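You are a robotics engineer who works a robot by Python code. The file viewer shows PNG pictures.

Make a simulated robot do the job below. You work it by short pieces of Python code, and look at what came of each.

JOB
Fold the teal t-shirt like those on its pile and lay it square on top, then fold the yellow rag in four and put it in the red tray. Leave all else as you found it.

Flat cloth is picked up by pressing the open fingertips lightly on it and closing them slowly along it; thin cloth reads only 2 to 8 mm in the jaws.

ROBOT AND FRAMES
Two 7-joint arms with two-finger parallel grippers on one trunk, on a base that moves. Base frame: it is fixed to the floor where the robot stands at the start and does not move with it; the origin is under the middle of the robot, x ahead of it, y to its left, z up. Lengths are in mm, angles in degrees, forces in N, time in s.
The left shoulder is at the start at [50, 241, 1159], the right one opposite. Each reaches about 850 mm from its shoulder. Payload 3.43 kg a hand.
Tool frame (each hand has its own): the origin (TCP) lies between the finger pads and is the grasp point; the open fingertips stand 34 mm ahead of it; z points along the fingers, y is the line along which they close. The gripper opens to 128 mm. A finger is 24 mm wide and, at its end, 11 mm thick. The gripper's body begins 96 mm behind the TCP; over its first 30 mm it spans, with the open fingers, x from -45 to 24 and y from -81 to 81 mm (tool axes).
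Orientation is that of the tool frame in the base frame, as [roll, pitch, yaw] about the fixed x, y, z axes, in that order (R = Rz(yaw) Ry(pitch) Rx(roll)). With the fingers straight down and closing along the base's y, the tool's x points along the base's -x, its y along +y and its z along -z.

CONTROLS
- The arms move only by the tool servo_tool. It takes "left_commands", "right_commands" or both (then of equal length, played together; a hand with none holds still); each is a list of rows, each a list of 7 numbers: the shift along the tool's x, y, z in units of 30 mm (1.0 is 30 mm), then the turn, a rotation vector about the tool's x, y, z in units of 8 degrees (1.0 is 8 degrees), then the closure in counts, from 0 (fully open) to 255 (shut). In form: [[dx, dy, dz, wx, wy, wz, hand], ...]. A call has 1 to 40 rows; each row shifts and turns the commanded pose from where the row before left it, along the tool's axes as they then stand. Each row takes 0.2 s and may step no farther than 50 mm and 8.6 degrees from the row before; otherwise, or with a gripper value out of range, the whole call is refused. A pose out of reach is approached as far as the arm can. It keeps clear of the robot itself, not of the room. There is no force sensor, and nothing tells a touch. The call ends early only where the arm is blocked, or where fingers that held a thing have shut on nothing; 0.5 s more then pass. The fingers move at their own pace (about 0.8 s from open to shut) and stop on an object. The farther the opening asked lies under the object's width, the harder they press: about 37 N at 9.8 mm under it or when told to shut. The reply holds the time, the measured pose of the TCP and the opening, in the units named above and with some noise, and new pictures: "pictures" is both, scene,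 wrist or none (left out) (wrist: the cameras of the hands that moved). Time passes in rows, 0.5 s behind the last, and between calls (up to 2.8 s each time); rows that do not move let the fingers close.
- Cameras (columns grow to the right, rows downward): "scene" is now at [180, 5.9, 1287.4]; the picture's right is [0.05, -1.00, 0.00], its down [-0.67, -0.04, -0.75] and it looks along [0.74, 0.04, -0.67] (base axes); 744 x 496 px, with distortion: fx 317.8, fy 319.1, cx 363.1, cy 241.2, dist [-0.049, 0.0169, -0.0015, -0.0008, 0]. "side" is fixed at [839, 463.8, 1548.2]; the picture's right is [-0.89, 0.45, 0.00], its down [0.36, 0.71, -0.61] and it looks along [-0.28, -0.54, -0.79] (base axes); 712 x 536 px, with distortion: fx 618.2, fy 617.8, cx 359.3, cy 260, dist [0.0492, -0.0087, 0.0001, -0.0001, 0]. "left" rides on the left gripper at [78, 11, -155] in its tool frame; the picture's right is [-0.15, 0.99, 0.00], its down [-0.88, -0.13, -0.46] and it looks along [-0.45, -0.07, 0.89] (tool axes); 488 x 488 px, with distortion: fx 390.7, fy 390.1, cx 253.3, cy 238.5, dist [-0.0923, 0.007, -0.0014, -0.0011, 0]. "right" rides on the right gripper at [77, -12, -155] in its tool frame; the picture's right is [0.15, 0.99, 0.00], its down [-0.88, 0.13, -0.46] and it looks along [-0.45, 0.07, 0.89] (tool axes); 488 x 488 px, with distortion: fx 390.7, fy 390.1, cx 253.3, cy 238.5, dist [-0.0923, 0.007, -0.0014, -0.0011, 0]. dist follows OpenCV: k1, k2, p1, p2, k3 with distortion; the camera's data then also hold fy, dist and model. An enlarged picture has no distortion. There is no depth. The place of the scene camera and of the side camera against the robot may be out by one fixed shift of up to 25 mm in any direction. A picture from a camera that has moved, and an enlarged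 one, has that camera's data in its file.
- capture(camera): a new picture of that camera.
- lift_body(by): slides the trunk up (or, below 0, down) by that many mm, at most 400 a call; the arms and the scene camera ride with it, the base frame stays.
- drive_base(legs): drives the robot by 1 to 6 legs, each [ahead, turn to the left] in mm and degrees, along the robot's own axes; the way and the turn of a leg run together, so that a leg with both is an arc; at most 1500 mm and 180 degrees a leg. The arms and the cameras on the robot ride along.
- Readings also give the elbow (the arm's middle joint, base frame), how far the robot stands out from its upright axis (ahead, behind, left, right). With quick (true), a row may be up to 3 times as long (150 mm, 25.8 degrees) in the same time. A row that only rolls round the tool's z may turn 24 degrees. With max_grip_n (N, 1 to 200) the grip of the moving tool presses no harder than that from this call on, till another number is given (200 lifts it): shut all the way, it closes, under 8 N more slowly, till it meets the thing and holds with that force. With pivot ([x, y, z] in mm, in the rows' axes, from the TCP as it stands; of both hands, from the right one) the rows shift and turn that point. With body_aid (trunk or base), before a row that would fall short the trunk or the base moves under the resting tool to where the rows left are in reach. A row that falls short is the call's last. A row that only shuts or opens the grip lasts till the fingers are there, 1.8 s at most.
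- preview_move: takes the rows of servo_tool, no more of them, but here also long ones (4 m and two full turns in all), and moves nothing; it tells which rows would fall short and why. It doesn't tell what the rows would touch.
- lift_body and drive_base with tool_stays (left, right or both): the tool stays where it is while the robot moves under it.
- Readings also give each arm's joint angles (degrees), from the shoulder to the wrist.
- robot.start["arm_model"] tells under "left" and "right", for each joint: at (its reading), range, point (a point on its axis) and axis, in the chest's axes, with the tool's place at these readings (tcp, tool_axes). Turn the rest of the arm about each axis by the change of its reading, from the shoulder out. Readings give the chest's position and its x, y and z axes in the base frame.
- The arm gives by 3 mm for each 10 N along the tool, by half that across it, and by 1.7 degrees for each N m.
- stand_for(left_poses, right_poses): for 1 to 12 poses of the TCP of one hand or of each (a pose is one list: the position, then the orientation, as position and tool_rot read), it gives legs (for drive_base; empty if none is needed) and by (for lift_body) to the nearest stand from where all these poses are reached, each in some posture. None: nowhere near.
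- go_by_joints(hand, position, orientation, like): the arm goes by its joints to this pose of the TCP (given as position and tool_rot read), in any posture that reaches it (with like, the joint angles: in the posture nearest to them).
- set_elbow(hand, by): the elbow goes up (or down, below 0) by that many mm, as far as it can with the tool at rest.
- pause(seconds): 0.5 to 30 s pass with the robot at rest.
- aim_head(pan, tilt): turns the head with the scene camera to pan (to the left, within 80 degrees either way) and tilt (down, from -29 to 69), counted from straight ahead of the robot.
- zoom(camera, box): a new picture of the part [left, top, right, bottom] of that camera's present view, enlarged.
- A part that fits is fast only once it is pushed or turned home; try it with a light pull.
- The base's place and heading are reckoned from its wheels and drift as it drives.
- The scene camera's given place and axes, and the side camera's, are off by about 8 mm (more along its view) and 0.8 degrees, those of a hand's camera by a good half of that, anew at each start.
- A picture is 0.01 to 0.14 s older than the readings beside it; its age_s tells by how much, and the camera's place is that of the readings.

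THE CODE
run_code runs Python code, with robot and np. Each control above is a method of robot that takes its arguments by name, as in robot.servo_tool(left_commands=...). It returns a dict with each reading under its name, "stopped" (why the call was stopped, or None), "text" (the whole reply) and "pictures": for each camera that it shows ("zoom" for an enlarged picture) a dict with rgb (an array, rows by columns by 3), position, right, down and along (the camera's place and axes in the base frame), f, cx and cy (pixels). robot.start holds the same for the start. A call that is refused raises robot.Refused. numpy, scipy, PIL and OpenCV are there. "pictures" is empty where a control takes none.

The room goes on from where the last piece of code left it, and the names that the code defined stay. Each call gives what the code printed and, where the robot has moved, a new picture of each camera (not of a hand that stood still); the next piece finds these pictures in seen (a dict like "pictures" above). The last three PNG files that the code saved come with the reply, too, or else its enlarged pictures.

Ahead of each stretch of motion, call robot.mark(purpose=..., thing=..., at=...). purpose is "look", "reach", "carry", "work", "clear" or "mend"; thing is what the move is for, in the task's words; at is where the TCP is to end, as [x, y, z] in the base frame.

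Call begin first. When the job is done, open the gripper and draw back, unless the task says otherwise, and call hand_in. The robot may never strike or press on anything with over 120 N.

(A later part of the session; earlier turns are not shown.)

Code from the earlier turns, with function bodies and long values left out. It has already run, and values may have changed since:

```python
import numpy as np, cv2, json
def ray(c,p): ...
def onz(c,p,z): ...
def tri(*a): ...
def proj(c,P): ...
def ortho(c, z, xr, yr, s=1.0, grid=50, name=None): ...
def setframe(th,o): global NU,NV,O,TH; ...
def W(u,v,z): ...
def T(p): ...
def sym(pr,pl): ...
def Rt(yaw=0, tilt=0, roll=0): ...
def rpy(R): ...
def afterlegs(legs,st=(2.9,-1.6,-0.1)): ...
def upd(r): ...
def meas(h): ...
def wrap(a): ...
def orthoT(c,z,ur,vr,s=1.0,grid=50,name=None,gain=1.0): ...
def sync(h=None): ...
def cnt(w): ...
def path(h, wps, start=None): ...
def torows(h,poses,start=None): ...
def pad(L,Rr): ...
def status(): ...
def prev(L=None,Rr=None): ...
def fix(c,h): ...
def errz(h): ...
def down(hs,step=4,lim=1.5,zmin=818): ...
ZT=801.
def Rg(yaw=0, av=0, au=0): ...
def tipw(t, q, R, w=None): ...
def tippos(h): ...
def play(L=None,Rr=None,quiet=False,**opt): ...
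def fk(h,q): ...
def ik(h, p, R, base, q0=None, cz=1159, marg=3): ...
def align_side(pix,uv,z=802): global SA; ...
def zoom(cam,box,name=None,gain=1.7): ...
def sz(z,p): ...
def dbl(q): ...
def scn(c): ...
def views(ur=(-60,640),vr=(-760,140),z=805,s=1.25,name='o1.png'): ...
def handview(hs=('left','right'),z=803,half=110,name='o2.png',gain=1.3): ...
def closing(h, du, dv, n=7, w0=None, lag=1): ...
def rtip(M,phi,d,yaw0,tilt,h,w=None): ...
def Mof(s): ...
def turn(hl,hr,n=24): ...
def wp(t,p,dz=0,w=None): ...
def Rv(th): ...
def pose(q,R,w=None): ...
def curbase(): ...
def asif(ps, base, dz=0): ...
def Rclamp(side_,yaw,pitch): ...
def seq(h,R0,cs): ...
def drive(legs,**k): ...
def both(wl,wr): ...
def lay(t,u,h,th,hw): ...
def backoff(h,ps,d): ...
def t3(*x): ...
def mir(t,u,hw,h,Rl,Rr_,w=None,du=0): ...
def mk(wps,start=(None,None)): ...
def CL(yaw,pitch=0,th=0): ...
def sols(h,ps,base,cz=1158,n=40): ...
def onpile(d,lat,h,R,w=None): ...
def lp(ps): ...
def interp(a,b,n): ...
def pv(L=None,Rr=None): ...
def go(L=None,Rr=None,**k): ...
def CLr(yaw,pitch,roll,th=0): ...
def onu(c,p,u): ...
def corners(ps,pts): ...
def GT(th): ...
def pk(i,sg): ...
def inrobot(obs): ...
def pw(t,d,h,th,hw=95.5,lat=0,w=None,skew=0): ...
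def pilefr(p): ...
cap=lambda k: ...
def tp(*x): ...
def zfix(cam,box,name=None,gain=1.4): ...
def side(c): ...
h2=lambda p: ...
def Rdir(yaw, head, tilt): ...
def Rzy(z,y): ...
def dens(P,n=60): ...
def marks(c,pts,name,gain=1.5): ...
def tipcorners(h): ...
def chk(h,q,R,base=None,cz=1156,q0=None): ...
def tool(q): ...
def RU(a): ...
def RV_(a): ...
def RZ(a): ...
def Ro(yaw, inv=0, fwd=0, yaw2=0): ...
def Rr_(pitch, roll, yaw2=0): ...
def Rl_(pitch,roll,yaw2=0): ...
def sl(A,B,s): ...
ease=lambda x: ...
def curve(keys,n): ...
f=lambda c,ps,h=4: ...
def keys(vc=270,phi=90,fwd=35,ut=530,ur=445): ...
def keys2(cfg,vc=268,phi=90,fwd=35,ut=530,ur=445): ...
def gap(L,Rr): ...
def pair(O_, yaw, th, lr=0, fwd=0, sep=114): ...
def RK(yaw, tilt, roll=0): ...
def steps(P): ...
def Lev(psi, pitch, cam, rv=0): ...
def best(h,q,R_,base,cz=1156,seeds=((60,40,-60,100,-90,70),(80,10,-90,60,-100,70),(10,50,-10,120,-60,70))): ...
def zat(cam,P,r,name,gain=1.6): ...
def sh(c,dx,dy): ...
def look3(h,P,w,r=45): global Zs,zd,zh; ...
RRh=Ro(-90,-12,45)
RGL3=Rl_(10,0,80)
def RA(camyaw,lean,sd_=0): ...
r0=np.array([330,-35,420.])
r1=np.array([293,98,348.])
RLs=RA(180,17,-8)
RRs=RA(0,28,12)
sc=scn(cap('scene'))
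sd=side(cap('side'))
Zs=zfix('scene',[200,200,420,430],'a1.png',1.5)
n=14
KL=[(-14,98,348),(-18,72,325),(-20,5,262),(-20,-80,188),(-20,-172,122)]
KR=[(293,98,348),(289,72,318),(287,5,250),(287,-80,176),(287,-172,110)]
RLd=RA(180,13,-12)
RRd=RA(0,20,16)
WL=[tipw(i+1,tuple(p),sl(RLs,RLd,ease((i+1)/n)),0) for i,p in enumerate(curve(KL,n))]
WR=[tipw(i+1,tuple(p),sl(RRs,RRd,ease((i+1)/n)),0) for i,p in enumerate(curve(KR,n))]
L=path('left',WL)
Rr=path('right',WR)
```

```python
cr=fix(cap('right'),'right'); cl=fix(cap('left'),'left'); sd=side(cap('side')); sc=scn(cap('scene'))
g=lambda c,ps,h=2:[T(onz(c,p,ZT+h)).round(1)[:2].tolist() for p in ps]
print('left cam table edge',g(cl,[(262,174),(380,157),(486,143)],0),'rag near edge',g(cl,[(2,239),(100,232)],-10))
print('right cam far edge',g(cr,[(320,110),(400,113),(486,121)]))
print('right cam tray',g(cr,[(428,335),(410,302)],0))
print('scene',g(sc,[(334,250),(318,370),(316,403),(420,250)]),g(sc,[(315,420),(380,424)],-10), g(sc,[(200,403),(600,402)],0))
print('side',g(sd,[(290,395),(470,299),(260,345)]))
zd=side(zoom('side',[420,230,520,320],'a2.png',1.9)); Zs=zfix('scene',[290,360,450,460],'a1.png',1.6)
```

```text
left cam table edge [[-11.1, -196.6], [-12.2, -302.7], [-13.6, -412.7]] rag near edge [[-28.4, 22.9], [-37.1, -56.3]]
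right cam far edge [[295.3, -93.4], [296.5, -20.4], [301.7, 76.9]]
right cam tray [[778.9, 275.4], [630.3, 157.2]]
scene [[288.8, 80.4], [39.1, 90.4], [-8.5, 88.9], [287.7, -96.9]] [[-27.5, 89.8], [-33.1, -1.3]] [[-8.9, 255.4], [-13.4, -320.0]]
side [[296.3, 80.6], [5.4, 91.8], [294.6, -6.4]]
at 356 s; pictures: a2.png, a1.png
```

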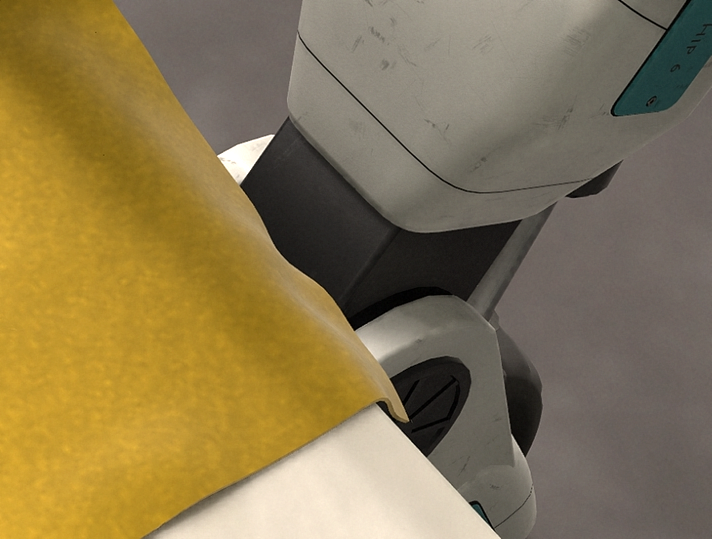

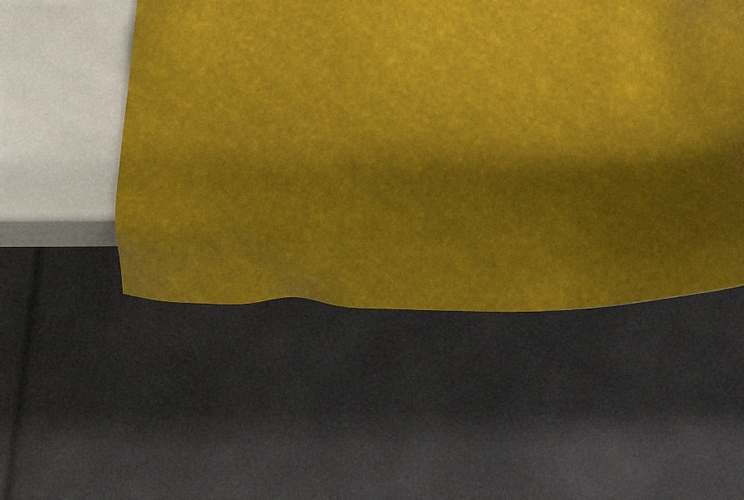

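```python
n=14
KL=[(-20,-172,122),(-20,-125,134),(-20,-70,132),(-21,8,86),(-21,75,16)]
KR=[(287,-172,110),(287,-128,121),(288,-78,119),(289,-6,78),(290,52,17)]
RLe=RA(180,8,-12); RRe=RA(0,18,-6)
WL=[tipw(i+1,tuple(p),sl(RLd,RLe,ease((i+1)/n)),0) for i,p in enumerate(curve(KL,n))]
WR=[tipw(i+1,tuple(p),sl(RRd,RRe,ease((i+1)/n)),0) for i,p in enumerate(curve(KR,n))]
L=path('left',WL);Rr=path('right',WR)
print(gap(L,Rr))
robot.mark(purpose='work',thing='yellow rag',at=list(map(float,W(279,55,ZT+49))))
go(L,Rr)
zd=zat('side',W(130,40,ZT),150,'a2.png',1.5)
```

```text
[90, 89, 86, 84, 82, 79, 76, 74, 72, 70, 68, 68, 67, 67]
left uvz [-26.6  82.2 849.9] err [-0.9  0.2 -0. ] rot err 0.2 w 1.8 q [93.0, 33.3, -111.9, 136.9, 64.8, -65.6, -69.7] elbow [  -2.  413. 1164.]
right uvz [278.6  55.3 850.7] err [-0.9 -0.1  0.5] rot err 0.2 w 1.9 q [92.4, -11.3, -116.7, 48.0, -89.1, 67.3, -119.2] elbow [  26. -146. 1160.]
base [-324.   21.] -0.2 chest z 1156.8 t 359.8
tips [-21.9  75.3  15.9] [289.2  52.   17.6]
at 360 s; pictures: scene, right, left, side, a2.png
```

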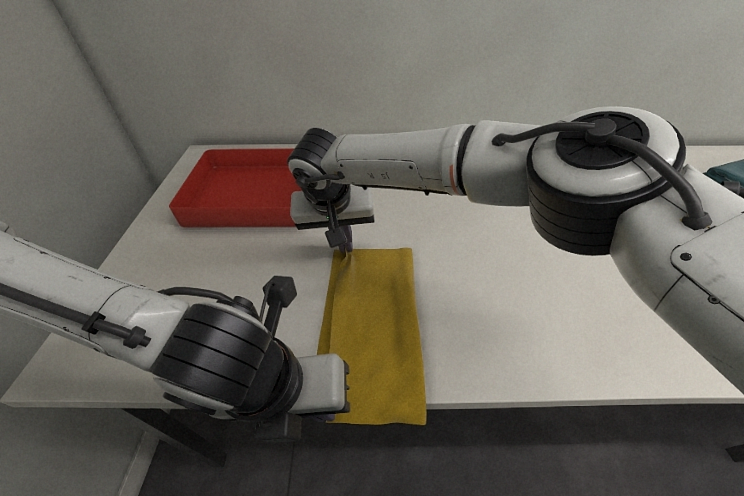

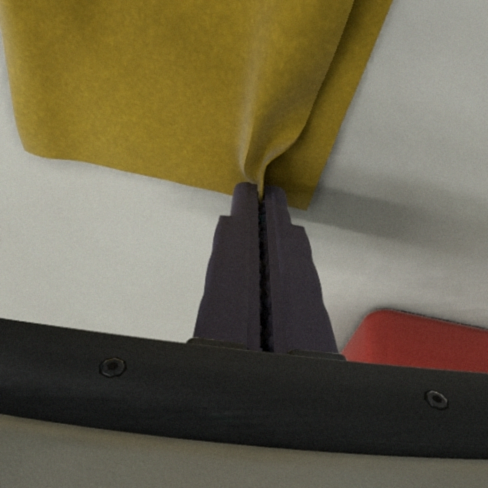

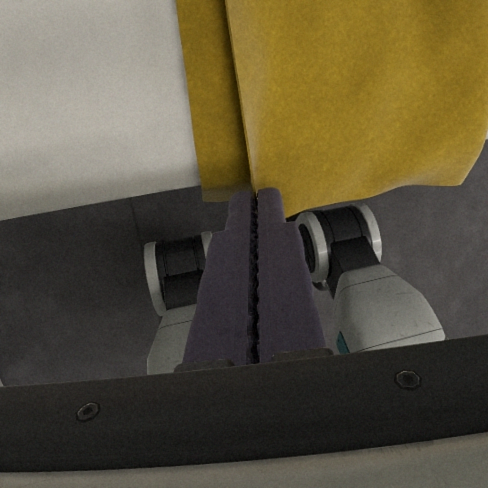

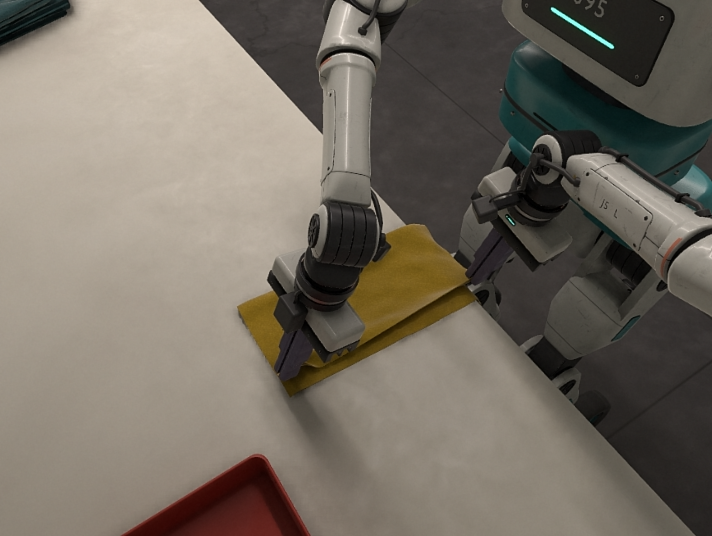

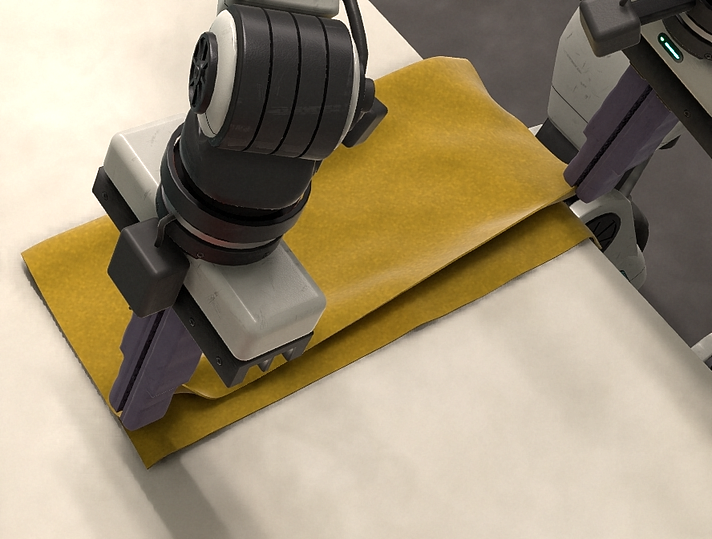

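```python
cr=fix(cap('right'),'right'); cl=fix(cap('left'),'left'); sd=side(cap('side')); sc=scn(cap('scene'))
print('left: lower edge',g(cl,[(176,0),(190,110),(200,182)]),g(cl,[(203,201)],-12),' upper edge (h18)',g(cl,[(226,0),(238,100),(250,188)],20))
print('right: lower edge',g(cr,[(392,0),(350,105),(307,209)]),'far edge',g(cr,[(25,152),(130,175),(225,193)],4),' upper edge (h18)',g(cr,[(353,0),(325,70),(303,135)],18))
print('side upper',[t3((cl,a),(sd,b)) for a,b in [((250,188),(467,279))]])
zl=zfix('left',[150,110,350,310],'a1.png',1.6); zr=zfix('right',[170,90,370,290],'a3.png',2.0)
```

```text
left: lower edge [[84.9, 98.1], [33.3, 101.0], [-3.9, 103.0]] [[-17.2, 103.2]]  upper edge (h18) [[77.6, 76.8], [34.0, 78.4], [-8.5, 79.2]]
right: lower edge [[187.8, 89.3], [233.3, 86.2], [298.8, 81.5]] far edge [[297.9, -85.9], [299.1, -21.3], [298.0, 34.3]]  upper edge (h18) [[187.7, 73.2], [214.2, 69.9], [244.4, 67.8]]
side upper [(array([-4., 76., 24.]), [5.0, 5.0])]
at 360 s; pictures: a1.png, a3.png
```

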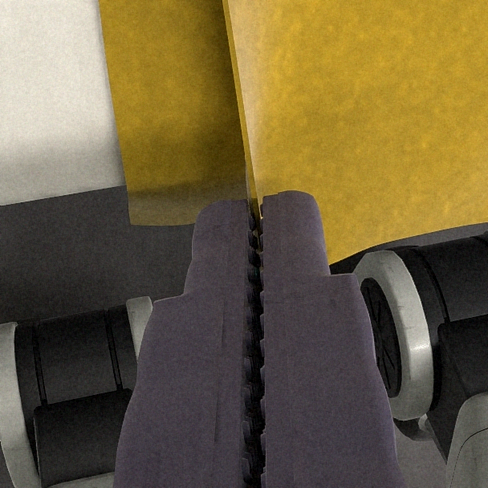

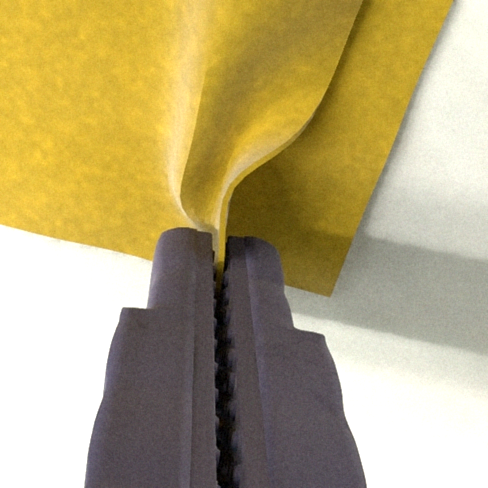

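```python
RLf=RA(180,8,-16); RRf=RA(0,18,-6)
L=path('left',[tipw(3,(-21,89,10),RLf,0)]); Rr=path('right',[tipw(3,(291,55,12),RRf,0)])
robot.mark(purpose='work',thing='yellow rag',at=list(map(float,W(281,58,ZT+44))))
go(L,Rr)
L=path('left',[tipw(1,(-21,89,10),RLf,15),tipw(3,(-21,97,34),RLf,18),tipw(12,(0,200,110),RA(180,10,-40),44)])
Rr=path('right',[tipw(1,(291,55,12),RRf,15),tipw(3,(291,63,40),RRf,18),tipw(6,(270,20,95),RA(-15,18,5),30),tipw(12,(170,-150,130),RA(-50,15,22),44)])
robot.mark(purpose='clear',thing='yellow rag',at=list(map(float,W(162,-163,ZT+160))))
go(L,Rr)
views((-100,400),(-250,220),805,1.25)
```

```text
left uvz [-26.4  99.1 843.8] err [-0.7  0.8  0.4] rot err 0.2 w 1.8 q [91.7, 41.2, -114.1, 139.2, 60.7, -60.7, -73.7] elbow [ -26.  448. 1156.]
right uvz [280.2  58.5 845.1] err [-0.3  0.1 -0.1] rot err 0.1 w 1.9 q [91.3, -12.5, -116.8, 45.6, -89.1, 67.1, -120.0] elbow [  23. -140. 1154.]
base [-324.   21.] -0.2 chest z 1156.8 t 360.8
tips [-21.7  89.9  10.4] [290.7  55.1  11.9]
NOT RUN: left hand would fall short: row 6 (row 6: joint 4 at its end (1 is at the shoulder); short by 20.0 mm and 3.0 degrees; another posture of the arm reaches the last pose; with body_aid the robot looks for a place from which the rows are in reach)
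at 361 s; pictures: scene, right, left, side, o1.png
```

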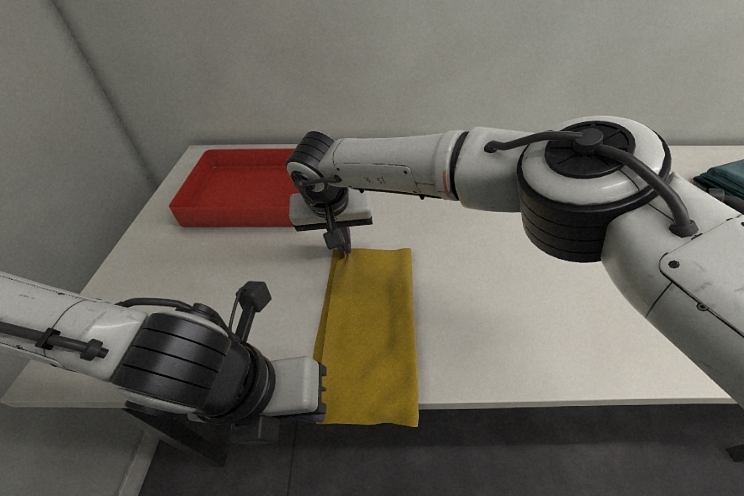

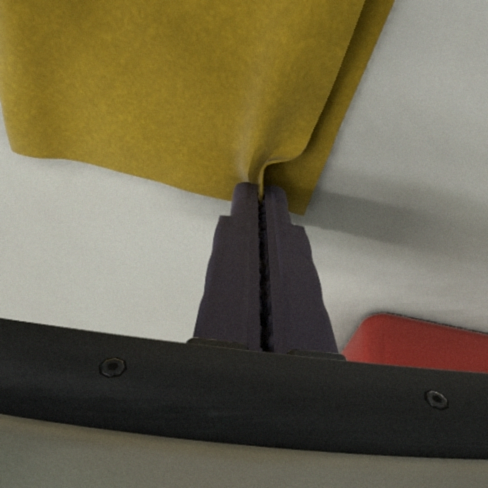

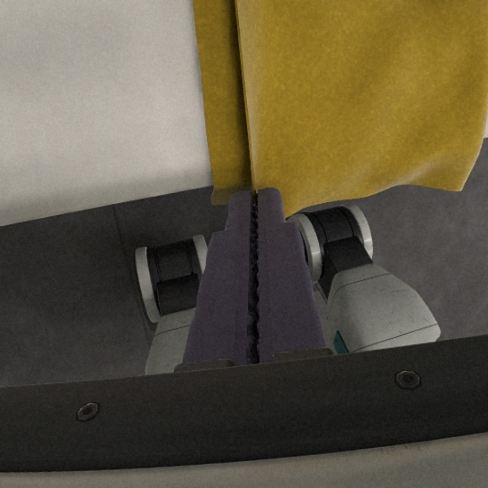

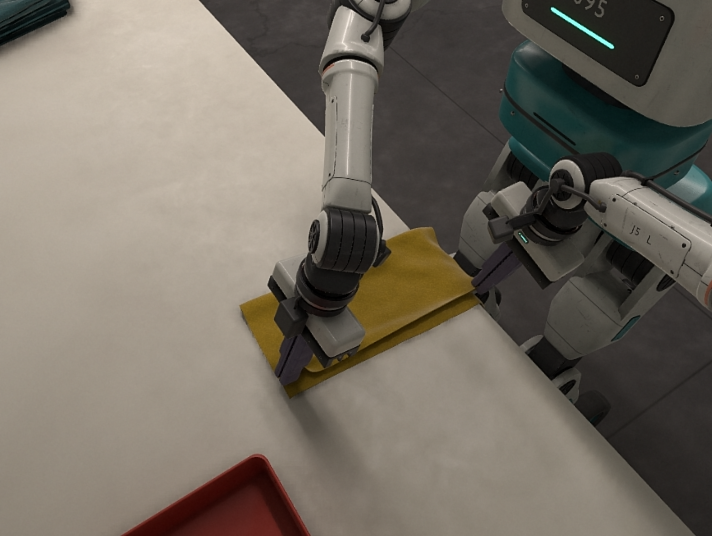

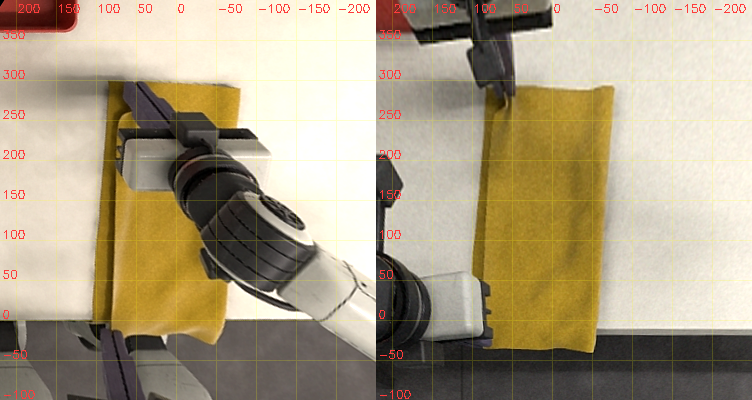

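```python
cr=fix(cap('right'),'right'); cl=fix(cap('left'),'left'); sd=side(cap('side')); sc=scn(cap('scene'))
print('left: lower edge',g(cl,[(193,0),(203,100),(211,182)]),' upper edge (h14)',g(cl,[(235,0),(243,100),(251,188)],14),'fold',g(cl,[(462,190),(480,130)],5))
print('right: lower edge',g(cr,[(394,0),(350,105),(305,213)]),' upper edge (h12)',g(cr,[(364,0),(335,70),(305,140)],12),'fold',g(cr,[(12,150)],5))
zd=zat('side',W(10,85,ZT),50,'a2.png',1.7); zd3=zat('side',W(270,70,ZT),50,'a1.png',1.7)
```

```text
left: lower edge [[82.7, 103.8], [37.3, 107.4], [-3.3, 110.9]]  upper edge (h14) [[77.8, 86.8], [34.2, 90.1], [-8.1, 92.9]] fold [[-36.2, -43.2], [-0.8, -56.7]]
right: lower edge [[188.3, 92.1], [232.5, 88.3], [298.9, 83.3]]  upper edge (h12) [[188.7, 80.1], [215.2, 76.7], [248.6, 72.2]] fold [[294.2, -85.5]]
at 361 s; pictures: a2.png, a1.png
```

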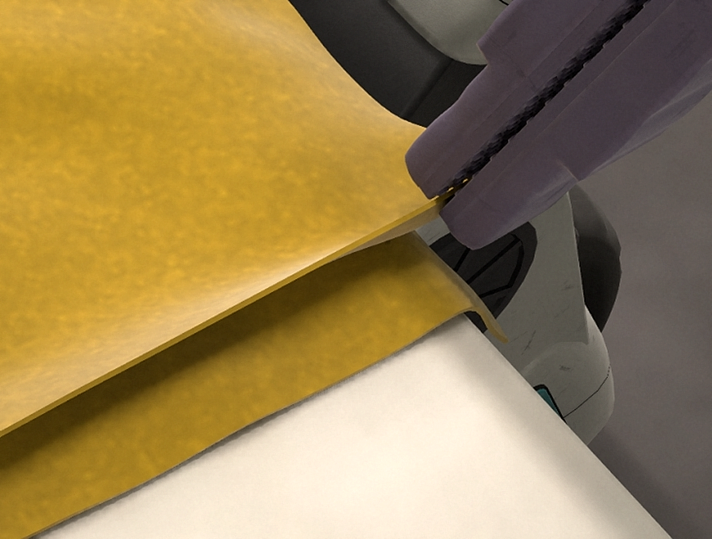

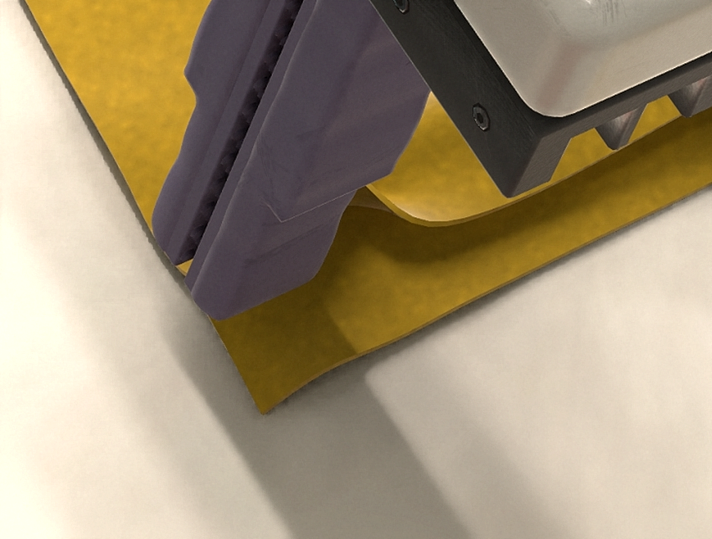

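```python
RLg=RA(180,3,-6)
L=path('left',[tipw(3,(-20,76,58),RLg,0),tipw(5,(-20,90,52),RLg,0),tipw(8,(-20,103,11),RLg,0)])
Rr=path('right',[tipw(3,(290,45,50),RRf,0),tipw(5,(290,52,45),RRf,0),tipw(8,(290,59,12),RRf,0)])
robot.mark(purpose='work',thing='yellow rag',at=list(map(float,W(-22,107,ZT+45))))
go(L,Rr)
cr=fix(cap('right'),'right'); cl=fix(cap('left'),'left')
zd=zat('side',W(130,60,ZT),150,'a2.png',1.5)
```

```text
left uvz [-22.5 107.2 845.8] err [-0.8  0.6  0. ] rot err 0.1 w 1.8 q [95.5, 33.8, -113.1, 132.7, 75.3, -66.9, -78.4] elbow [  -4.  415. 1175.]
right uvz [278.8  62.  845.8] err [-0.7 -0.4  0.6] rot err 0.2 w 1.9 q [91.1, -13.0, -116.5, 45.3, -89.4, 67.4, -119.8] elbow [  23. -137. 1154.]
base [-324.   21.] -0.2 chest z 1157.5 t 363.2
tips [-20.8 103.6  11. ] [289.3  58.6  12.7]
at 363 s; pictures: scene, right, left, side, a2.png
```

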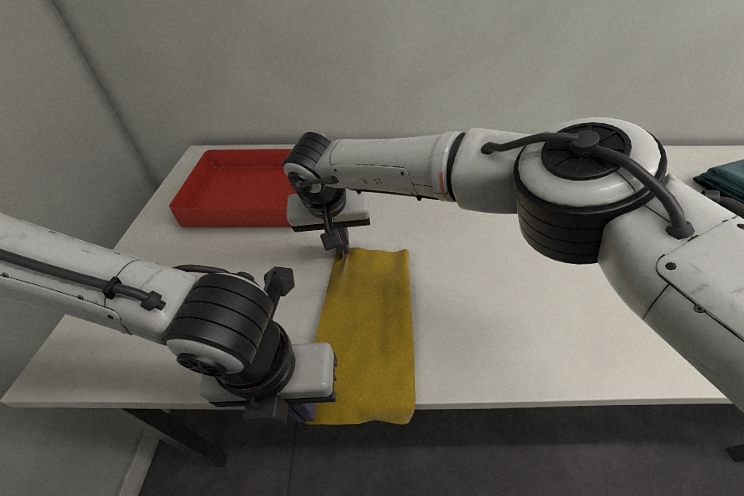

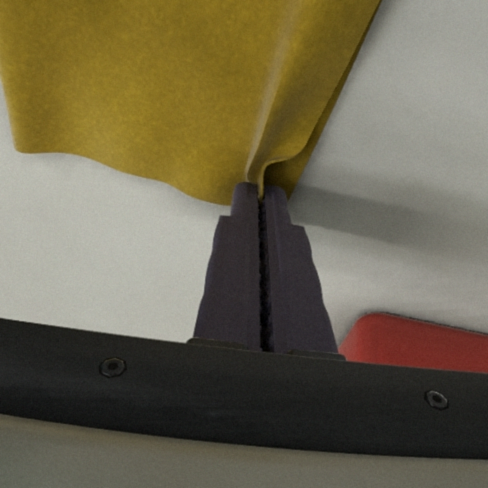

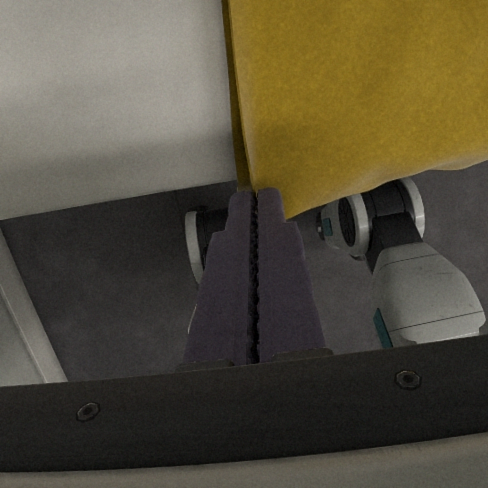

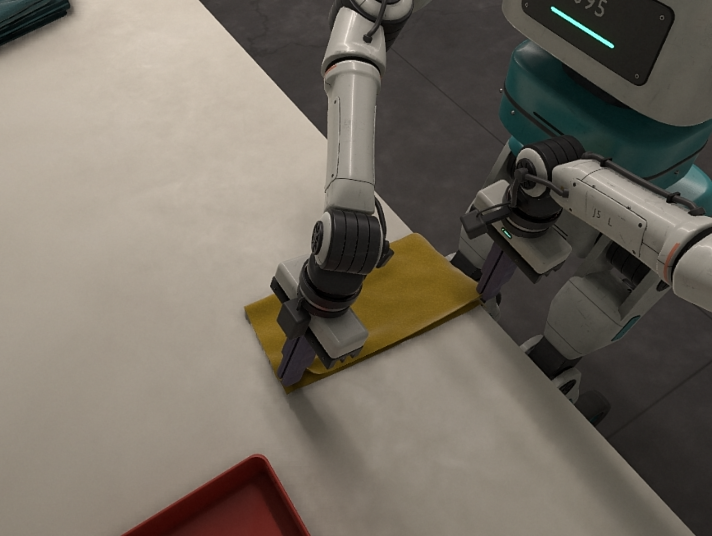

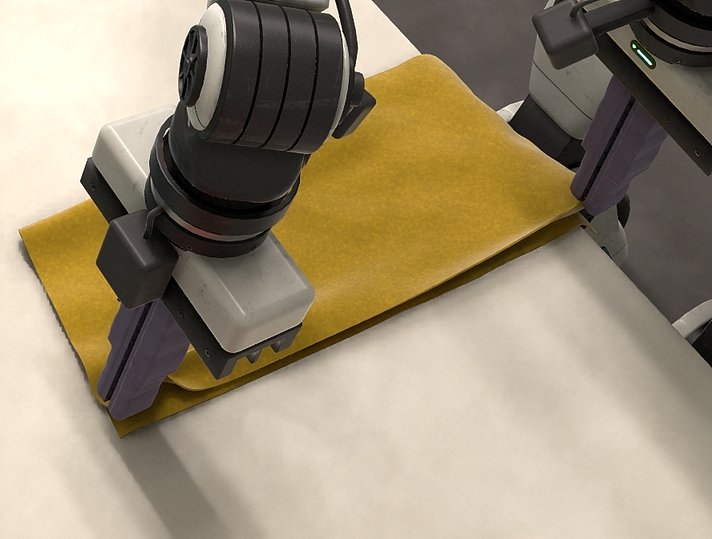

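```python
e=g(cr,[(380,0),(335,105),(292,195)]); print(e)
vt=float(np.clip(e[2][1]-23,52,59)); print(vt)
L=path('left',[tipw(1,(-20,103,11),RLg,0),tipw(2,(-20,103,11),RLg,15),tipw(4,(-20,108,36),RLg,18),tipw(13,(30,170,110),RA(180,2,-15),44)])
Rr=path('right',[tipw(1,(290,vt,12),RRf,0),tipw(2,(290,vt,12),RRf,15),tipw(4,(290,vt+8,40),RRf,18),tipw(7,(270,20,95),RA(-15,18,5),30),tipw(13,(170,-150,130),RA(-50,15,22),44)])
robot.mark(purpose='clear',thing='yellow rag',at=list(map(float,W(162,-163,ZT+160))))
go(L,Rr)
views((-100,400),(-250,220),805,1.25)
```

```text
[[188.2, 90.9], [233.0, 85.8], [287.7, 77.5]]
54.5
left uvz [ 28.3 179.2 943.6] err [-0.5  0.4 -0.2] rot err 0.2 w 43.8 q [105.0, 59.1, -103.7, 130.3, 98.5, -69.7, -110.2] elbow [-100.  515. 1198.]
right uvz [ 160.6 -162.4  961. ] err [-0.6 -0.1 -0.5] rot err 0.4 w 44.3 q [109.3, 56.5, -111.1, 111.7, -80.8, 54.9, -75.0] elbow [ -99. -472. 1212.]
base [-324.   21.] -0.2 chest z 1157.3 t 366.7
tips [ 29.6 170.4 109.8] [ 169.5 -149.9  129.6]
at 367 s; pictures: scene, right, left, side, o1.png
```

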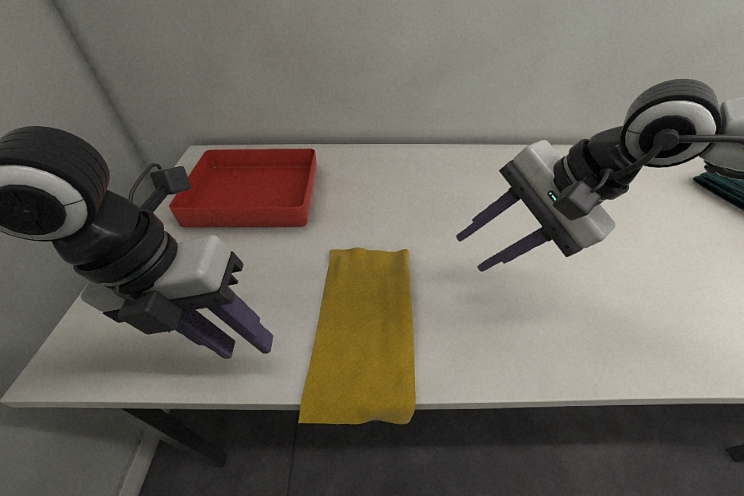

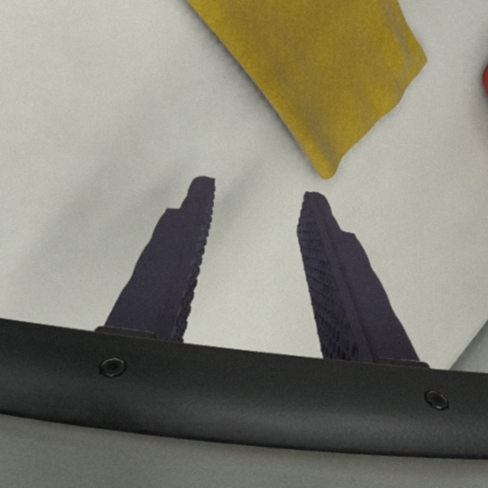

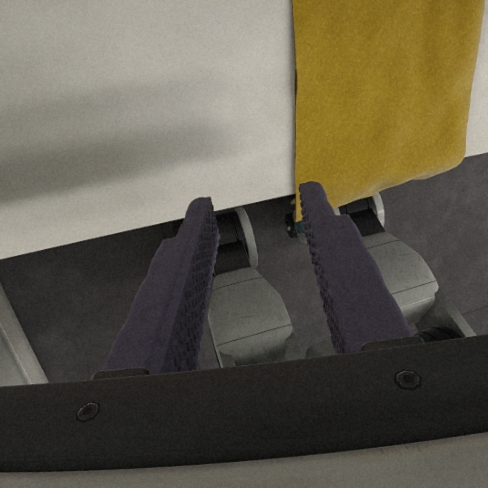

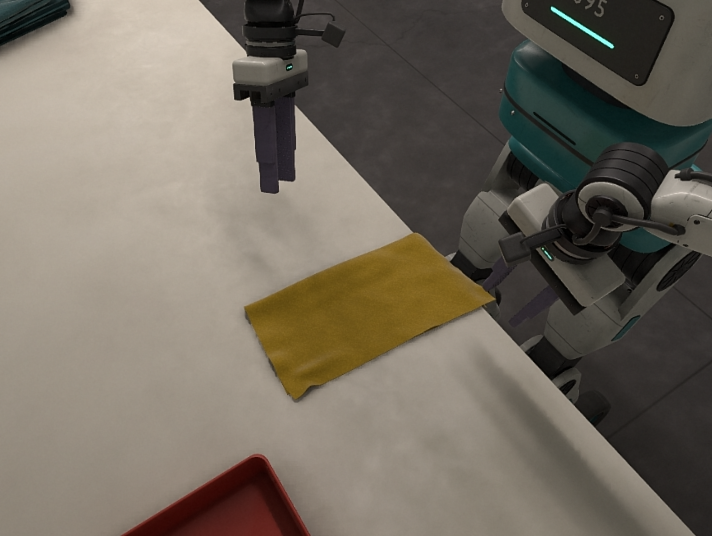

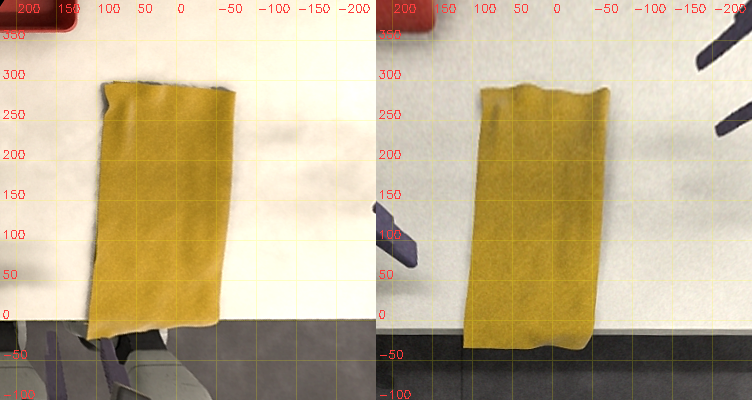

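```python
Zs=zfix('scene',[280,365,440,470],'a1.png',1.6)
zd=side(zoom('side',[390,215,520,320],'a2.png',1.8))
zl=zfix('left',[270,70,486,286],'a3.png',1.6)
cl=fix(cap('left'),'left'); print('edge by left cam',g(cl,[(2,259),(150,226),(290,196),(480,154)],0))
```

```text
edge by left cam [[-1.3, 351.1], [-2.9, 236.7], [-4.8, 120.5], [-5.4, -71.9]]
at 367 s; pictures: a1.png, a2.png, a3.png
```

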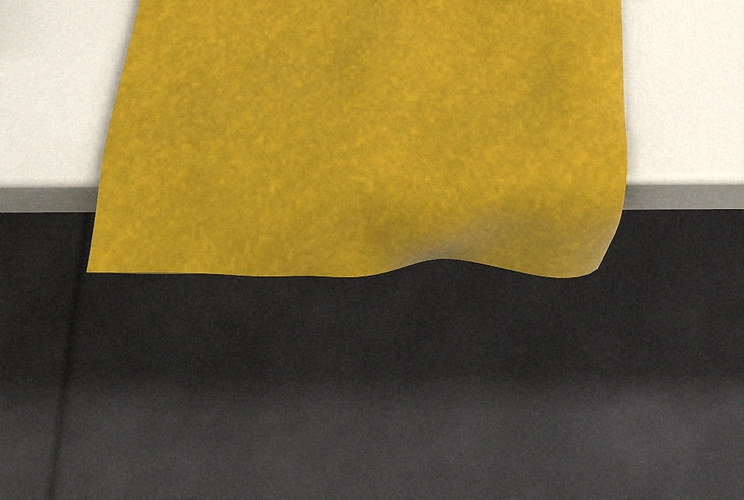

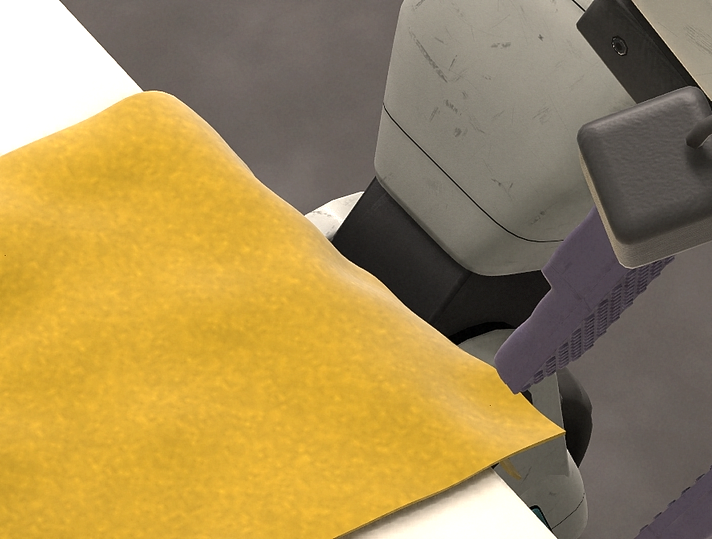

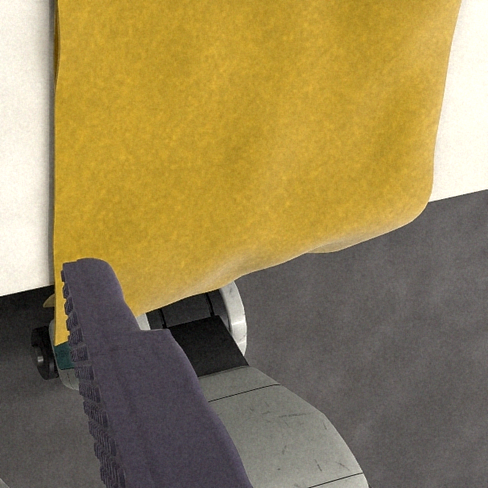

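```python
robot.mark(purpose='reach',thing='yellow rag',at=list(map(float,W(27,-162,ZT+160))))
drive([[-132,0]])
RCL=Lev(-30,4,-1); RCR=Lev(30,4,1)
n=16
L=path('left',[tipw(n,(-62,122,0),RCL,64)]); Rr=path('right',[tipw(8,(-30,-110,95),sl(RA(-50,15,22),RCR,0.5),55),tipw(n,(-62,-62,0),RCR,64)])
print(steps(L),steps(Rr),pv(L,Rr))
```

```text
[] None
left uvz [-108.4  179.8  944.8] err [0. 0. 0.] rot err 0.0 w 43.8 q [105.0, 59.0, -103.7, 130.1, 98.7, -69.8, -110.3] elbow [-233.  515. 1198.]
right uvz [  23.8 -161.7  963. ] err [0. 0. 0.] rot err 0.0 w 44.3 q [109.4, 56.4, -111.1, 111.8, -80.9, 55.0, -75.0] elbow [-234. -471. 1213.]
base [-460.   19.] -0.1 chest z 1157.3 t 367.8
tips [-107.1  171.1  111. ] [  32.8 -149.3  131.7]
(np.float64(13.847329849300916), np.float64(8.767177031356306)) (np.float64(21.581214920690037), np.float64(3.9189090942663016)) left hand would fall short: row 5, 6, 7, 8, 9, 10, 11, 12, 13, 14, 15, 16 (row 5: joint 4 at its end (1 is at the shoulder); short by 12.0 mm and 10.0 degrees; another posture of the arm reaches the last pose; with body_aid the robot looks for a place from which the rows are in reach)
at 368 s; pictures: scene, right, left, side
```

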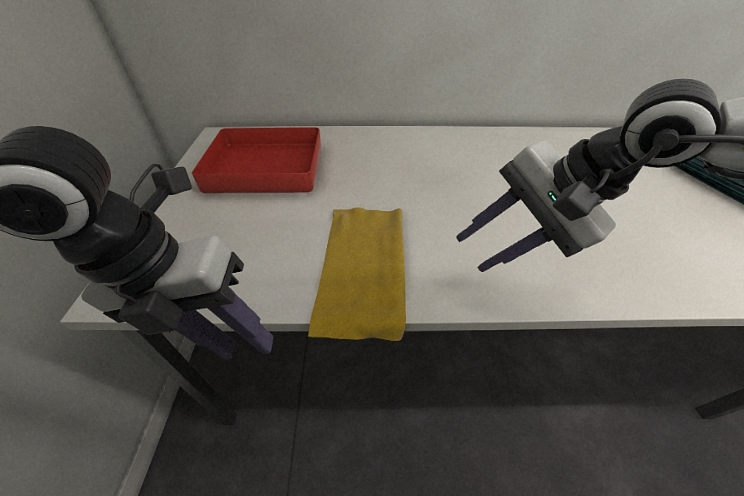

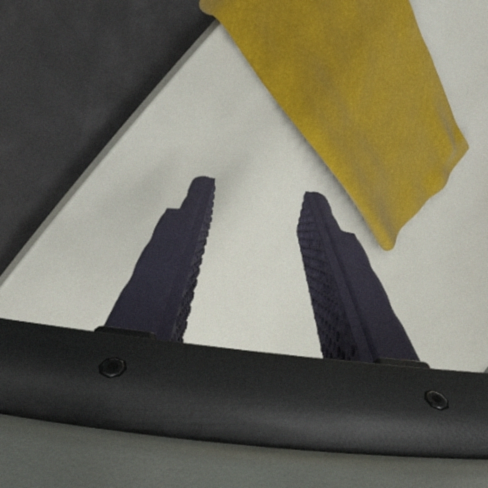

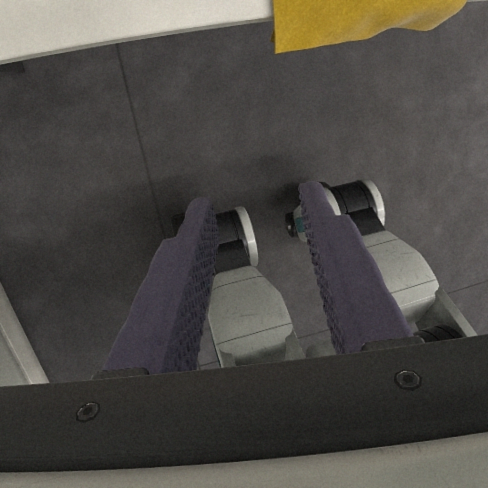

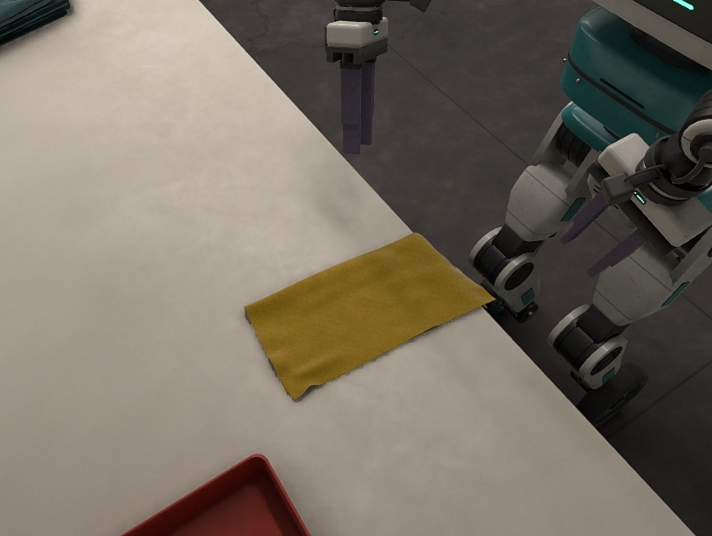

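```python
R0=RA(180,2,-15)
for mid,fr,tm in [((-70,140,-20),0.35,7),((-60,110,10),0.45,8),((-70,140,-40),0.5,9)]:
    L=path('left',[tipw(tm,mid,sl(R0,RCL,fr),55),tipw(19,(-62,122,0),RCL,64)])
    print(mid,steps(L),pv(L,None))
for q0 in ([22,52,-82,115,105,38,31],[22,52,-82,115,-75,-38,-149]):
    print(chk('left',(-62,122,0),RCL,q0=q0),chk('left',(-20,98,0),RCL,q0=q0))
print(pv(None,Rr))
```

```text
(-70, 140, -20) (np.float64(29.869253216342468), np.float64(7.615952059350848)) every row is in reach
(-60, 110, 10) (np.float64(23.212111346637993), np.float64(7.867955090594136)) left hand would fall short: row 13, 14, 15, 16, 17, 18, 19 (row 13: the arm would meet the robot's body; short by 4.0 mm and 6.0 degrees; another posture of the arm reaches the last pose; with body_aid the robot looks for a place from which the rows are in reach)
(-70, 140, -40) (np.float64(27.388150404128705), np.float64(7.774860900549463)) every row is in reach
(array([ 15.,  56., -85., 116.,  91.,  51.,  35.]), 0.0, array([-359.,  506.,  973.])) (array([ 19.,  50., -82., 112.,  97.,  46.,  32.]), 0.0, array([-339.,  486.,  955.]))
(array([  15.,   56.,  -85.,  116.,  -89.,  -51., -145.]), 0.0, array([-359.,  506.,  973.])) (array([  19.,   51.,  -82.,  112.,  -83.,  -46., -148.]), 0.0, array([-339.,  486.,  955.]))
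every row is in reach
at 368 s; pictures: scene, side
```

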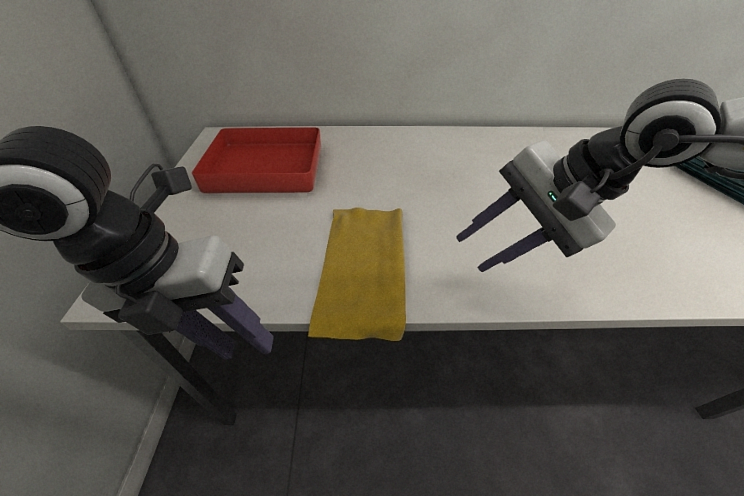

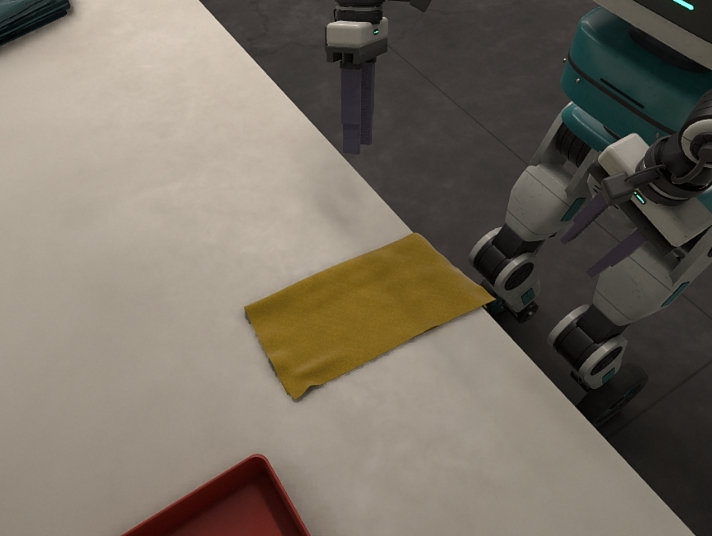

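```python
def handpts(ps,h,w=None):
    p,R,ww=ps; ww=ww if w is None else w; s=1 if h=='left' else -1
    f_=[[x,sy*(ww/2+t),z] for x in (-12,12) for sy in (-1,1) for (t,z) in [(0,34),(11,34),(11,5),(17,0),(20,-40),(22,-90),(0,0),(0,-50)]]
    b=[[x,y,z] for x in (-45,24) for y in (-83,0,83) for z in (-96,-126,-150)]
    c=[[x,s*12+y,z] for x in (60,102) for y in (-22,22) for z in (-140,-195)]
    P=p+np.array(f_+b+c,float)@R.T
    return np.array([T(q) for q in P])-[0,0,ZT]
def boxd(P,lo,hi): return float(np.linalg.norm(np.maximum(np.maximum(np.array(lo)-P,P-np.array(hi)),0),axis=1).min())
def tabgap(ps,h,ue=-12): return [round(boxd(handpts(q,h),(ue,-2000,-25),(750,550,0))) for q in ps]
n=19
L=path('left',[tipw(7,(-75,140,-15),sl(R0,RCL,0.35),55),tipw(n,(-62,122,0),RCL,64)])
Rr=path('right',[tipw(9,(-45,-110,75),sl(RA(-50,15,22),RCR,0.5),55),tipw(n,(-62,-62,0),RCR,64)])
a,b=tabgap(L,'left'),tabgap(Rr,'right'); print(a,b,gap(L,Rr))
if min(a+b)>20:
    robot.mark(purpose='reach',thing='yellow rag',at=list(map(float,W(-91,139,ZT+2))))
    go(L,Rr)
```

```text
[125, 109, 88, 67, 50, 41, 36, 33, 32, 32, 33, 34, 34, 36, 38, 40, 44, 48, 47] [113, 108, 101, 92, 83, 75, 70, 66, 62, 57, 53, 50, 48, 48, 48, 49, 48, 48, 47] [250, 243, 233, 222, 215, 210, 196, 184, 174, 167, 161, 156, 153, 151, 153, 157, 163, 171, 181]
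left uvz [-90.3 139.1 801.7] err [ 1.1  0.1 -1.4] rot err 0.2 w 64.8 q [57.1, 44.0, -138.8, 115.5, -72.2, -81.3, -139.4] elbow [-219.  465. 1019.]
right uvz [-89.1 -79.  801.8] err [ 2.3 -0.  -1.3] rot err 0.3 w 63.2 q [-28.5, 28.8, -27.7, 114.9, -142.1, -11.5, -116.2] elbow [-527. -362.  907.]
base [-460.   19.] -0.1 chest z 1157.7 t 375.0
tips [-60.8 122.2  -1.4] [-59.7 -62.   -1.3]
at 375 s; pictures: scene, right, left, side
```

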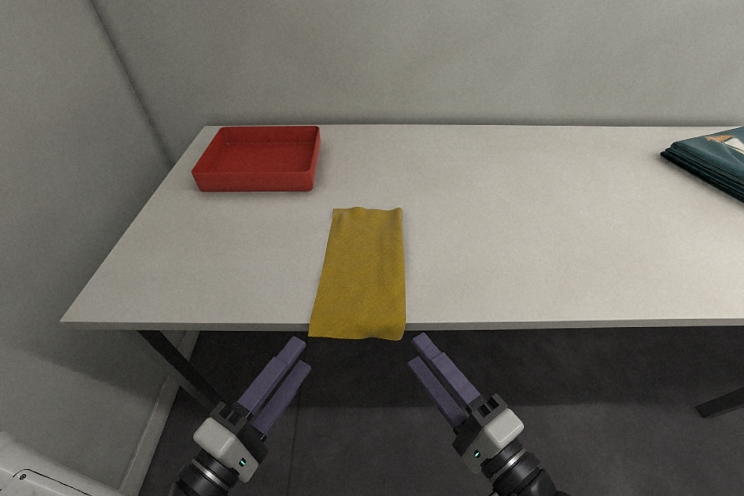

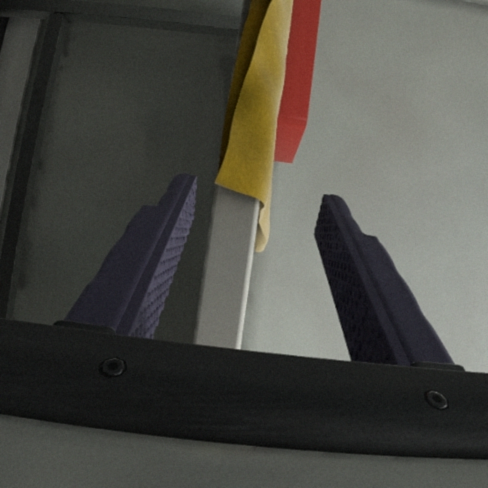

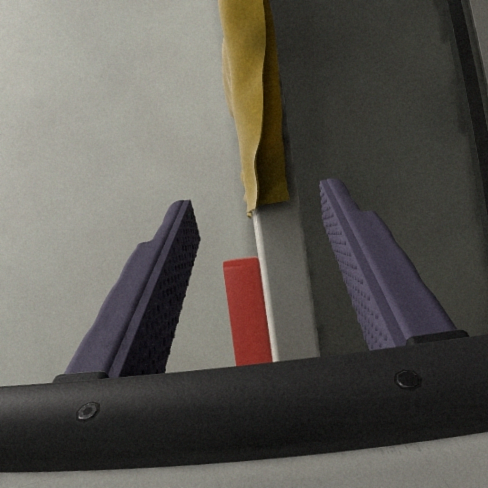

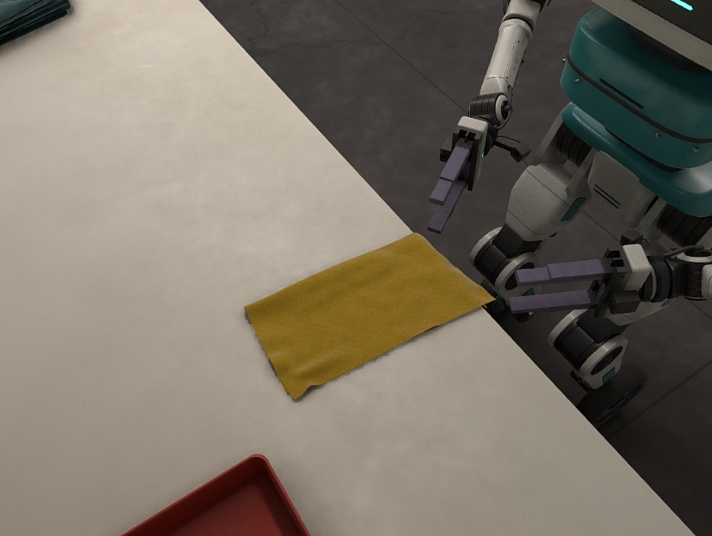

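```python
zl=zfix('left',[190,100,350,260],'a1.png',1.7); zr=zfix('right',[170,100,330,260],'a2.png',1.9)
Zs=zfix('scene',[285,290,435,390],'a3.png',1.7)
zd=side(zoom('side',[390,200,540,320],None))
print(T(zl['position'])-[0,0,ZT],T(zr['position'])-[0,0,ZT])
```

```text
[-263.89101633  149.07557029    1.9       ] [-262.48764527  -88.80177321    0.8       ]
at 375 s; pictures: a1.png, a2.png, a3.png
```

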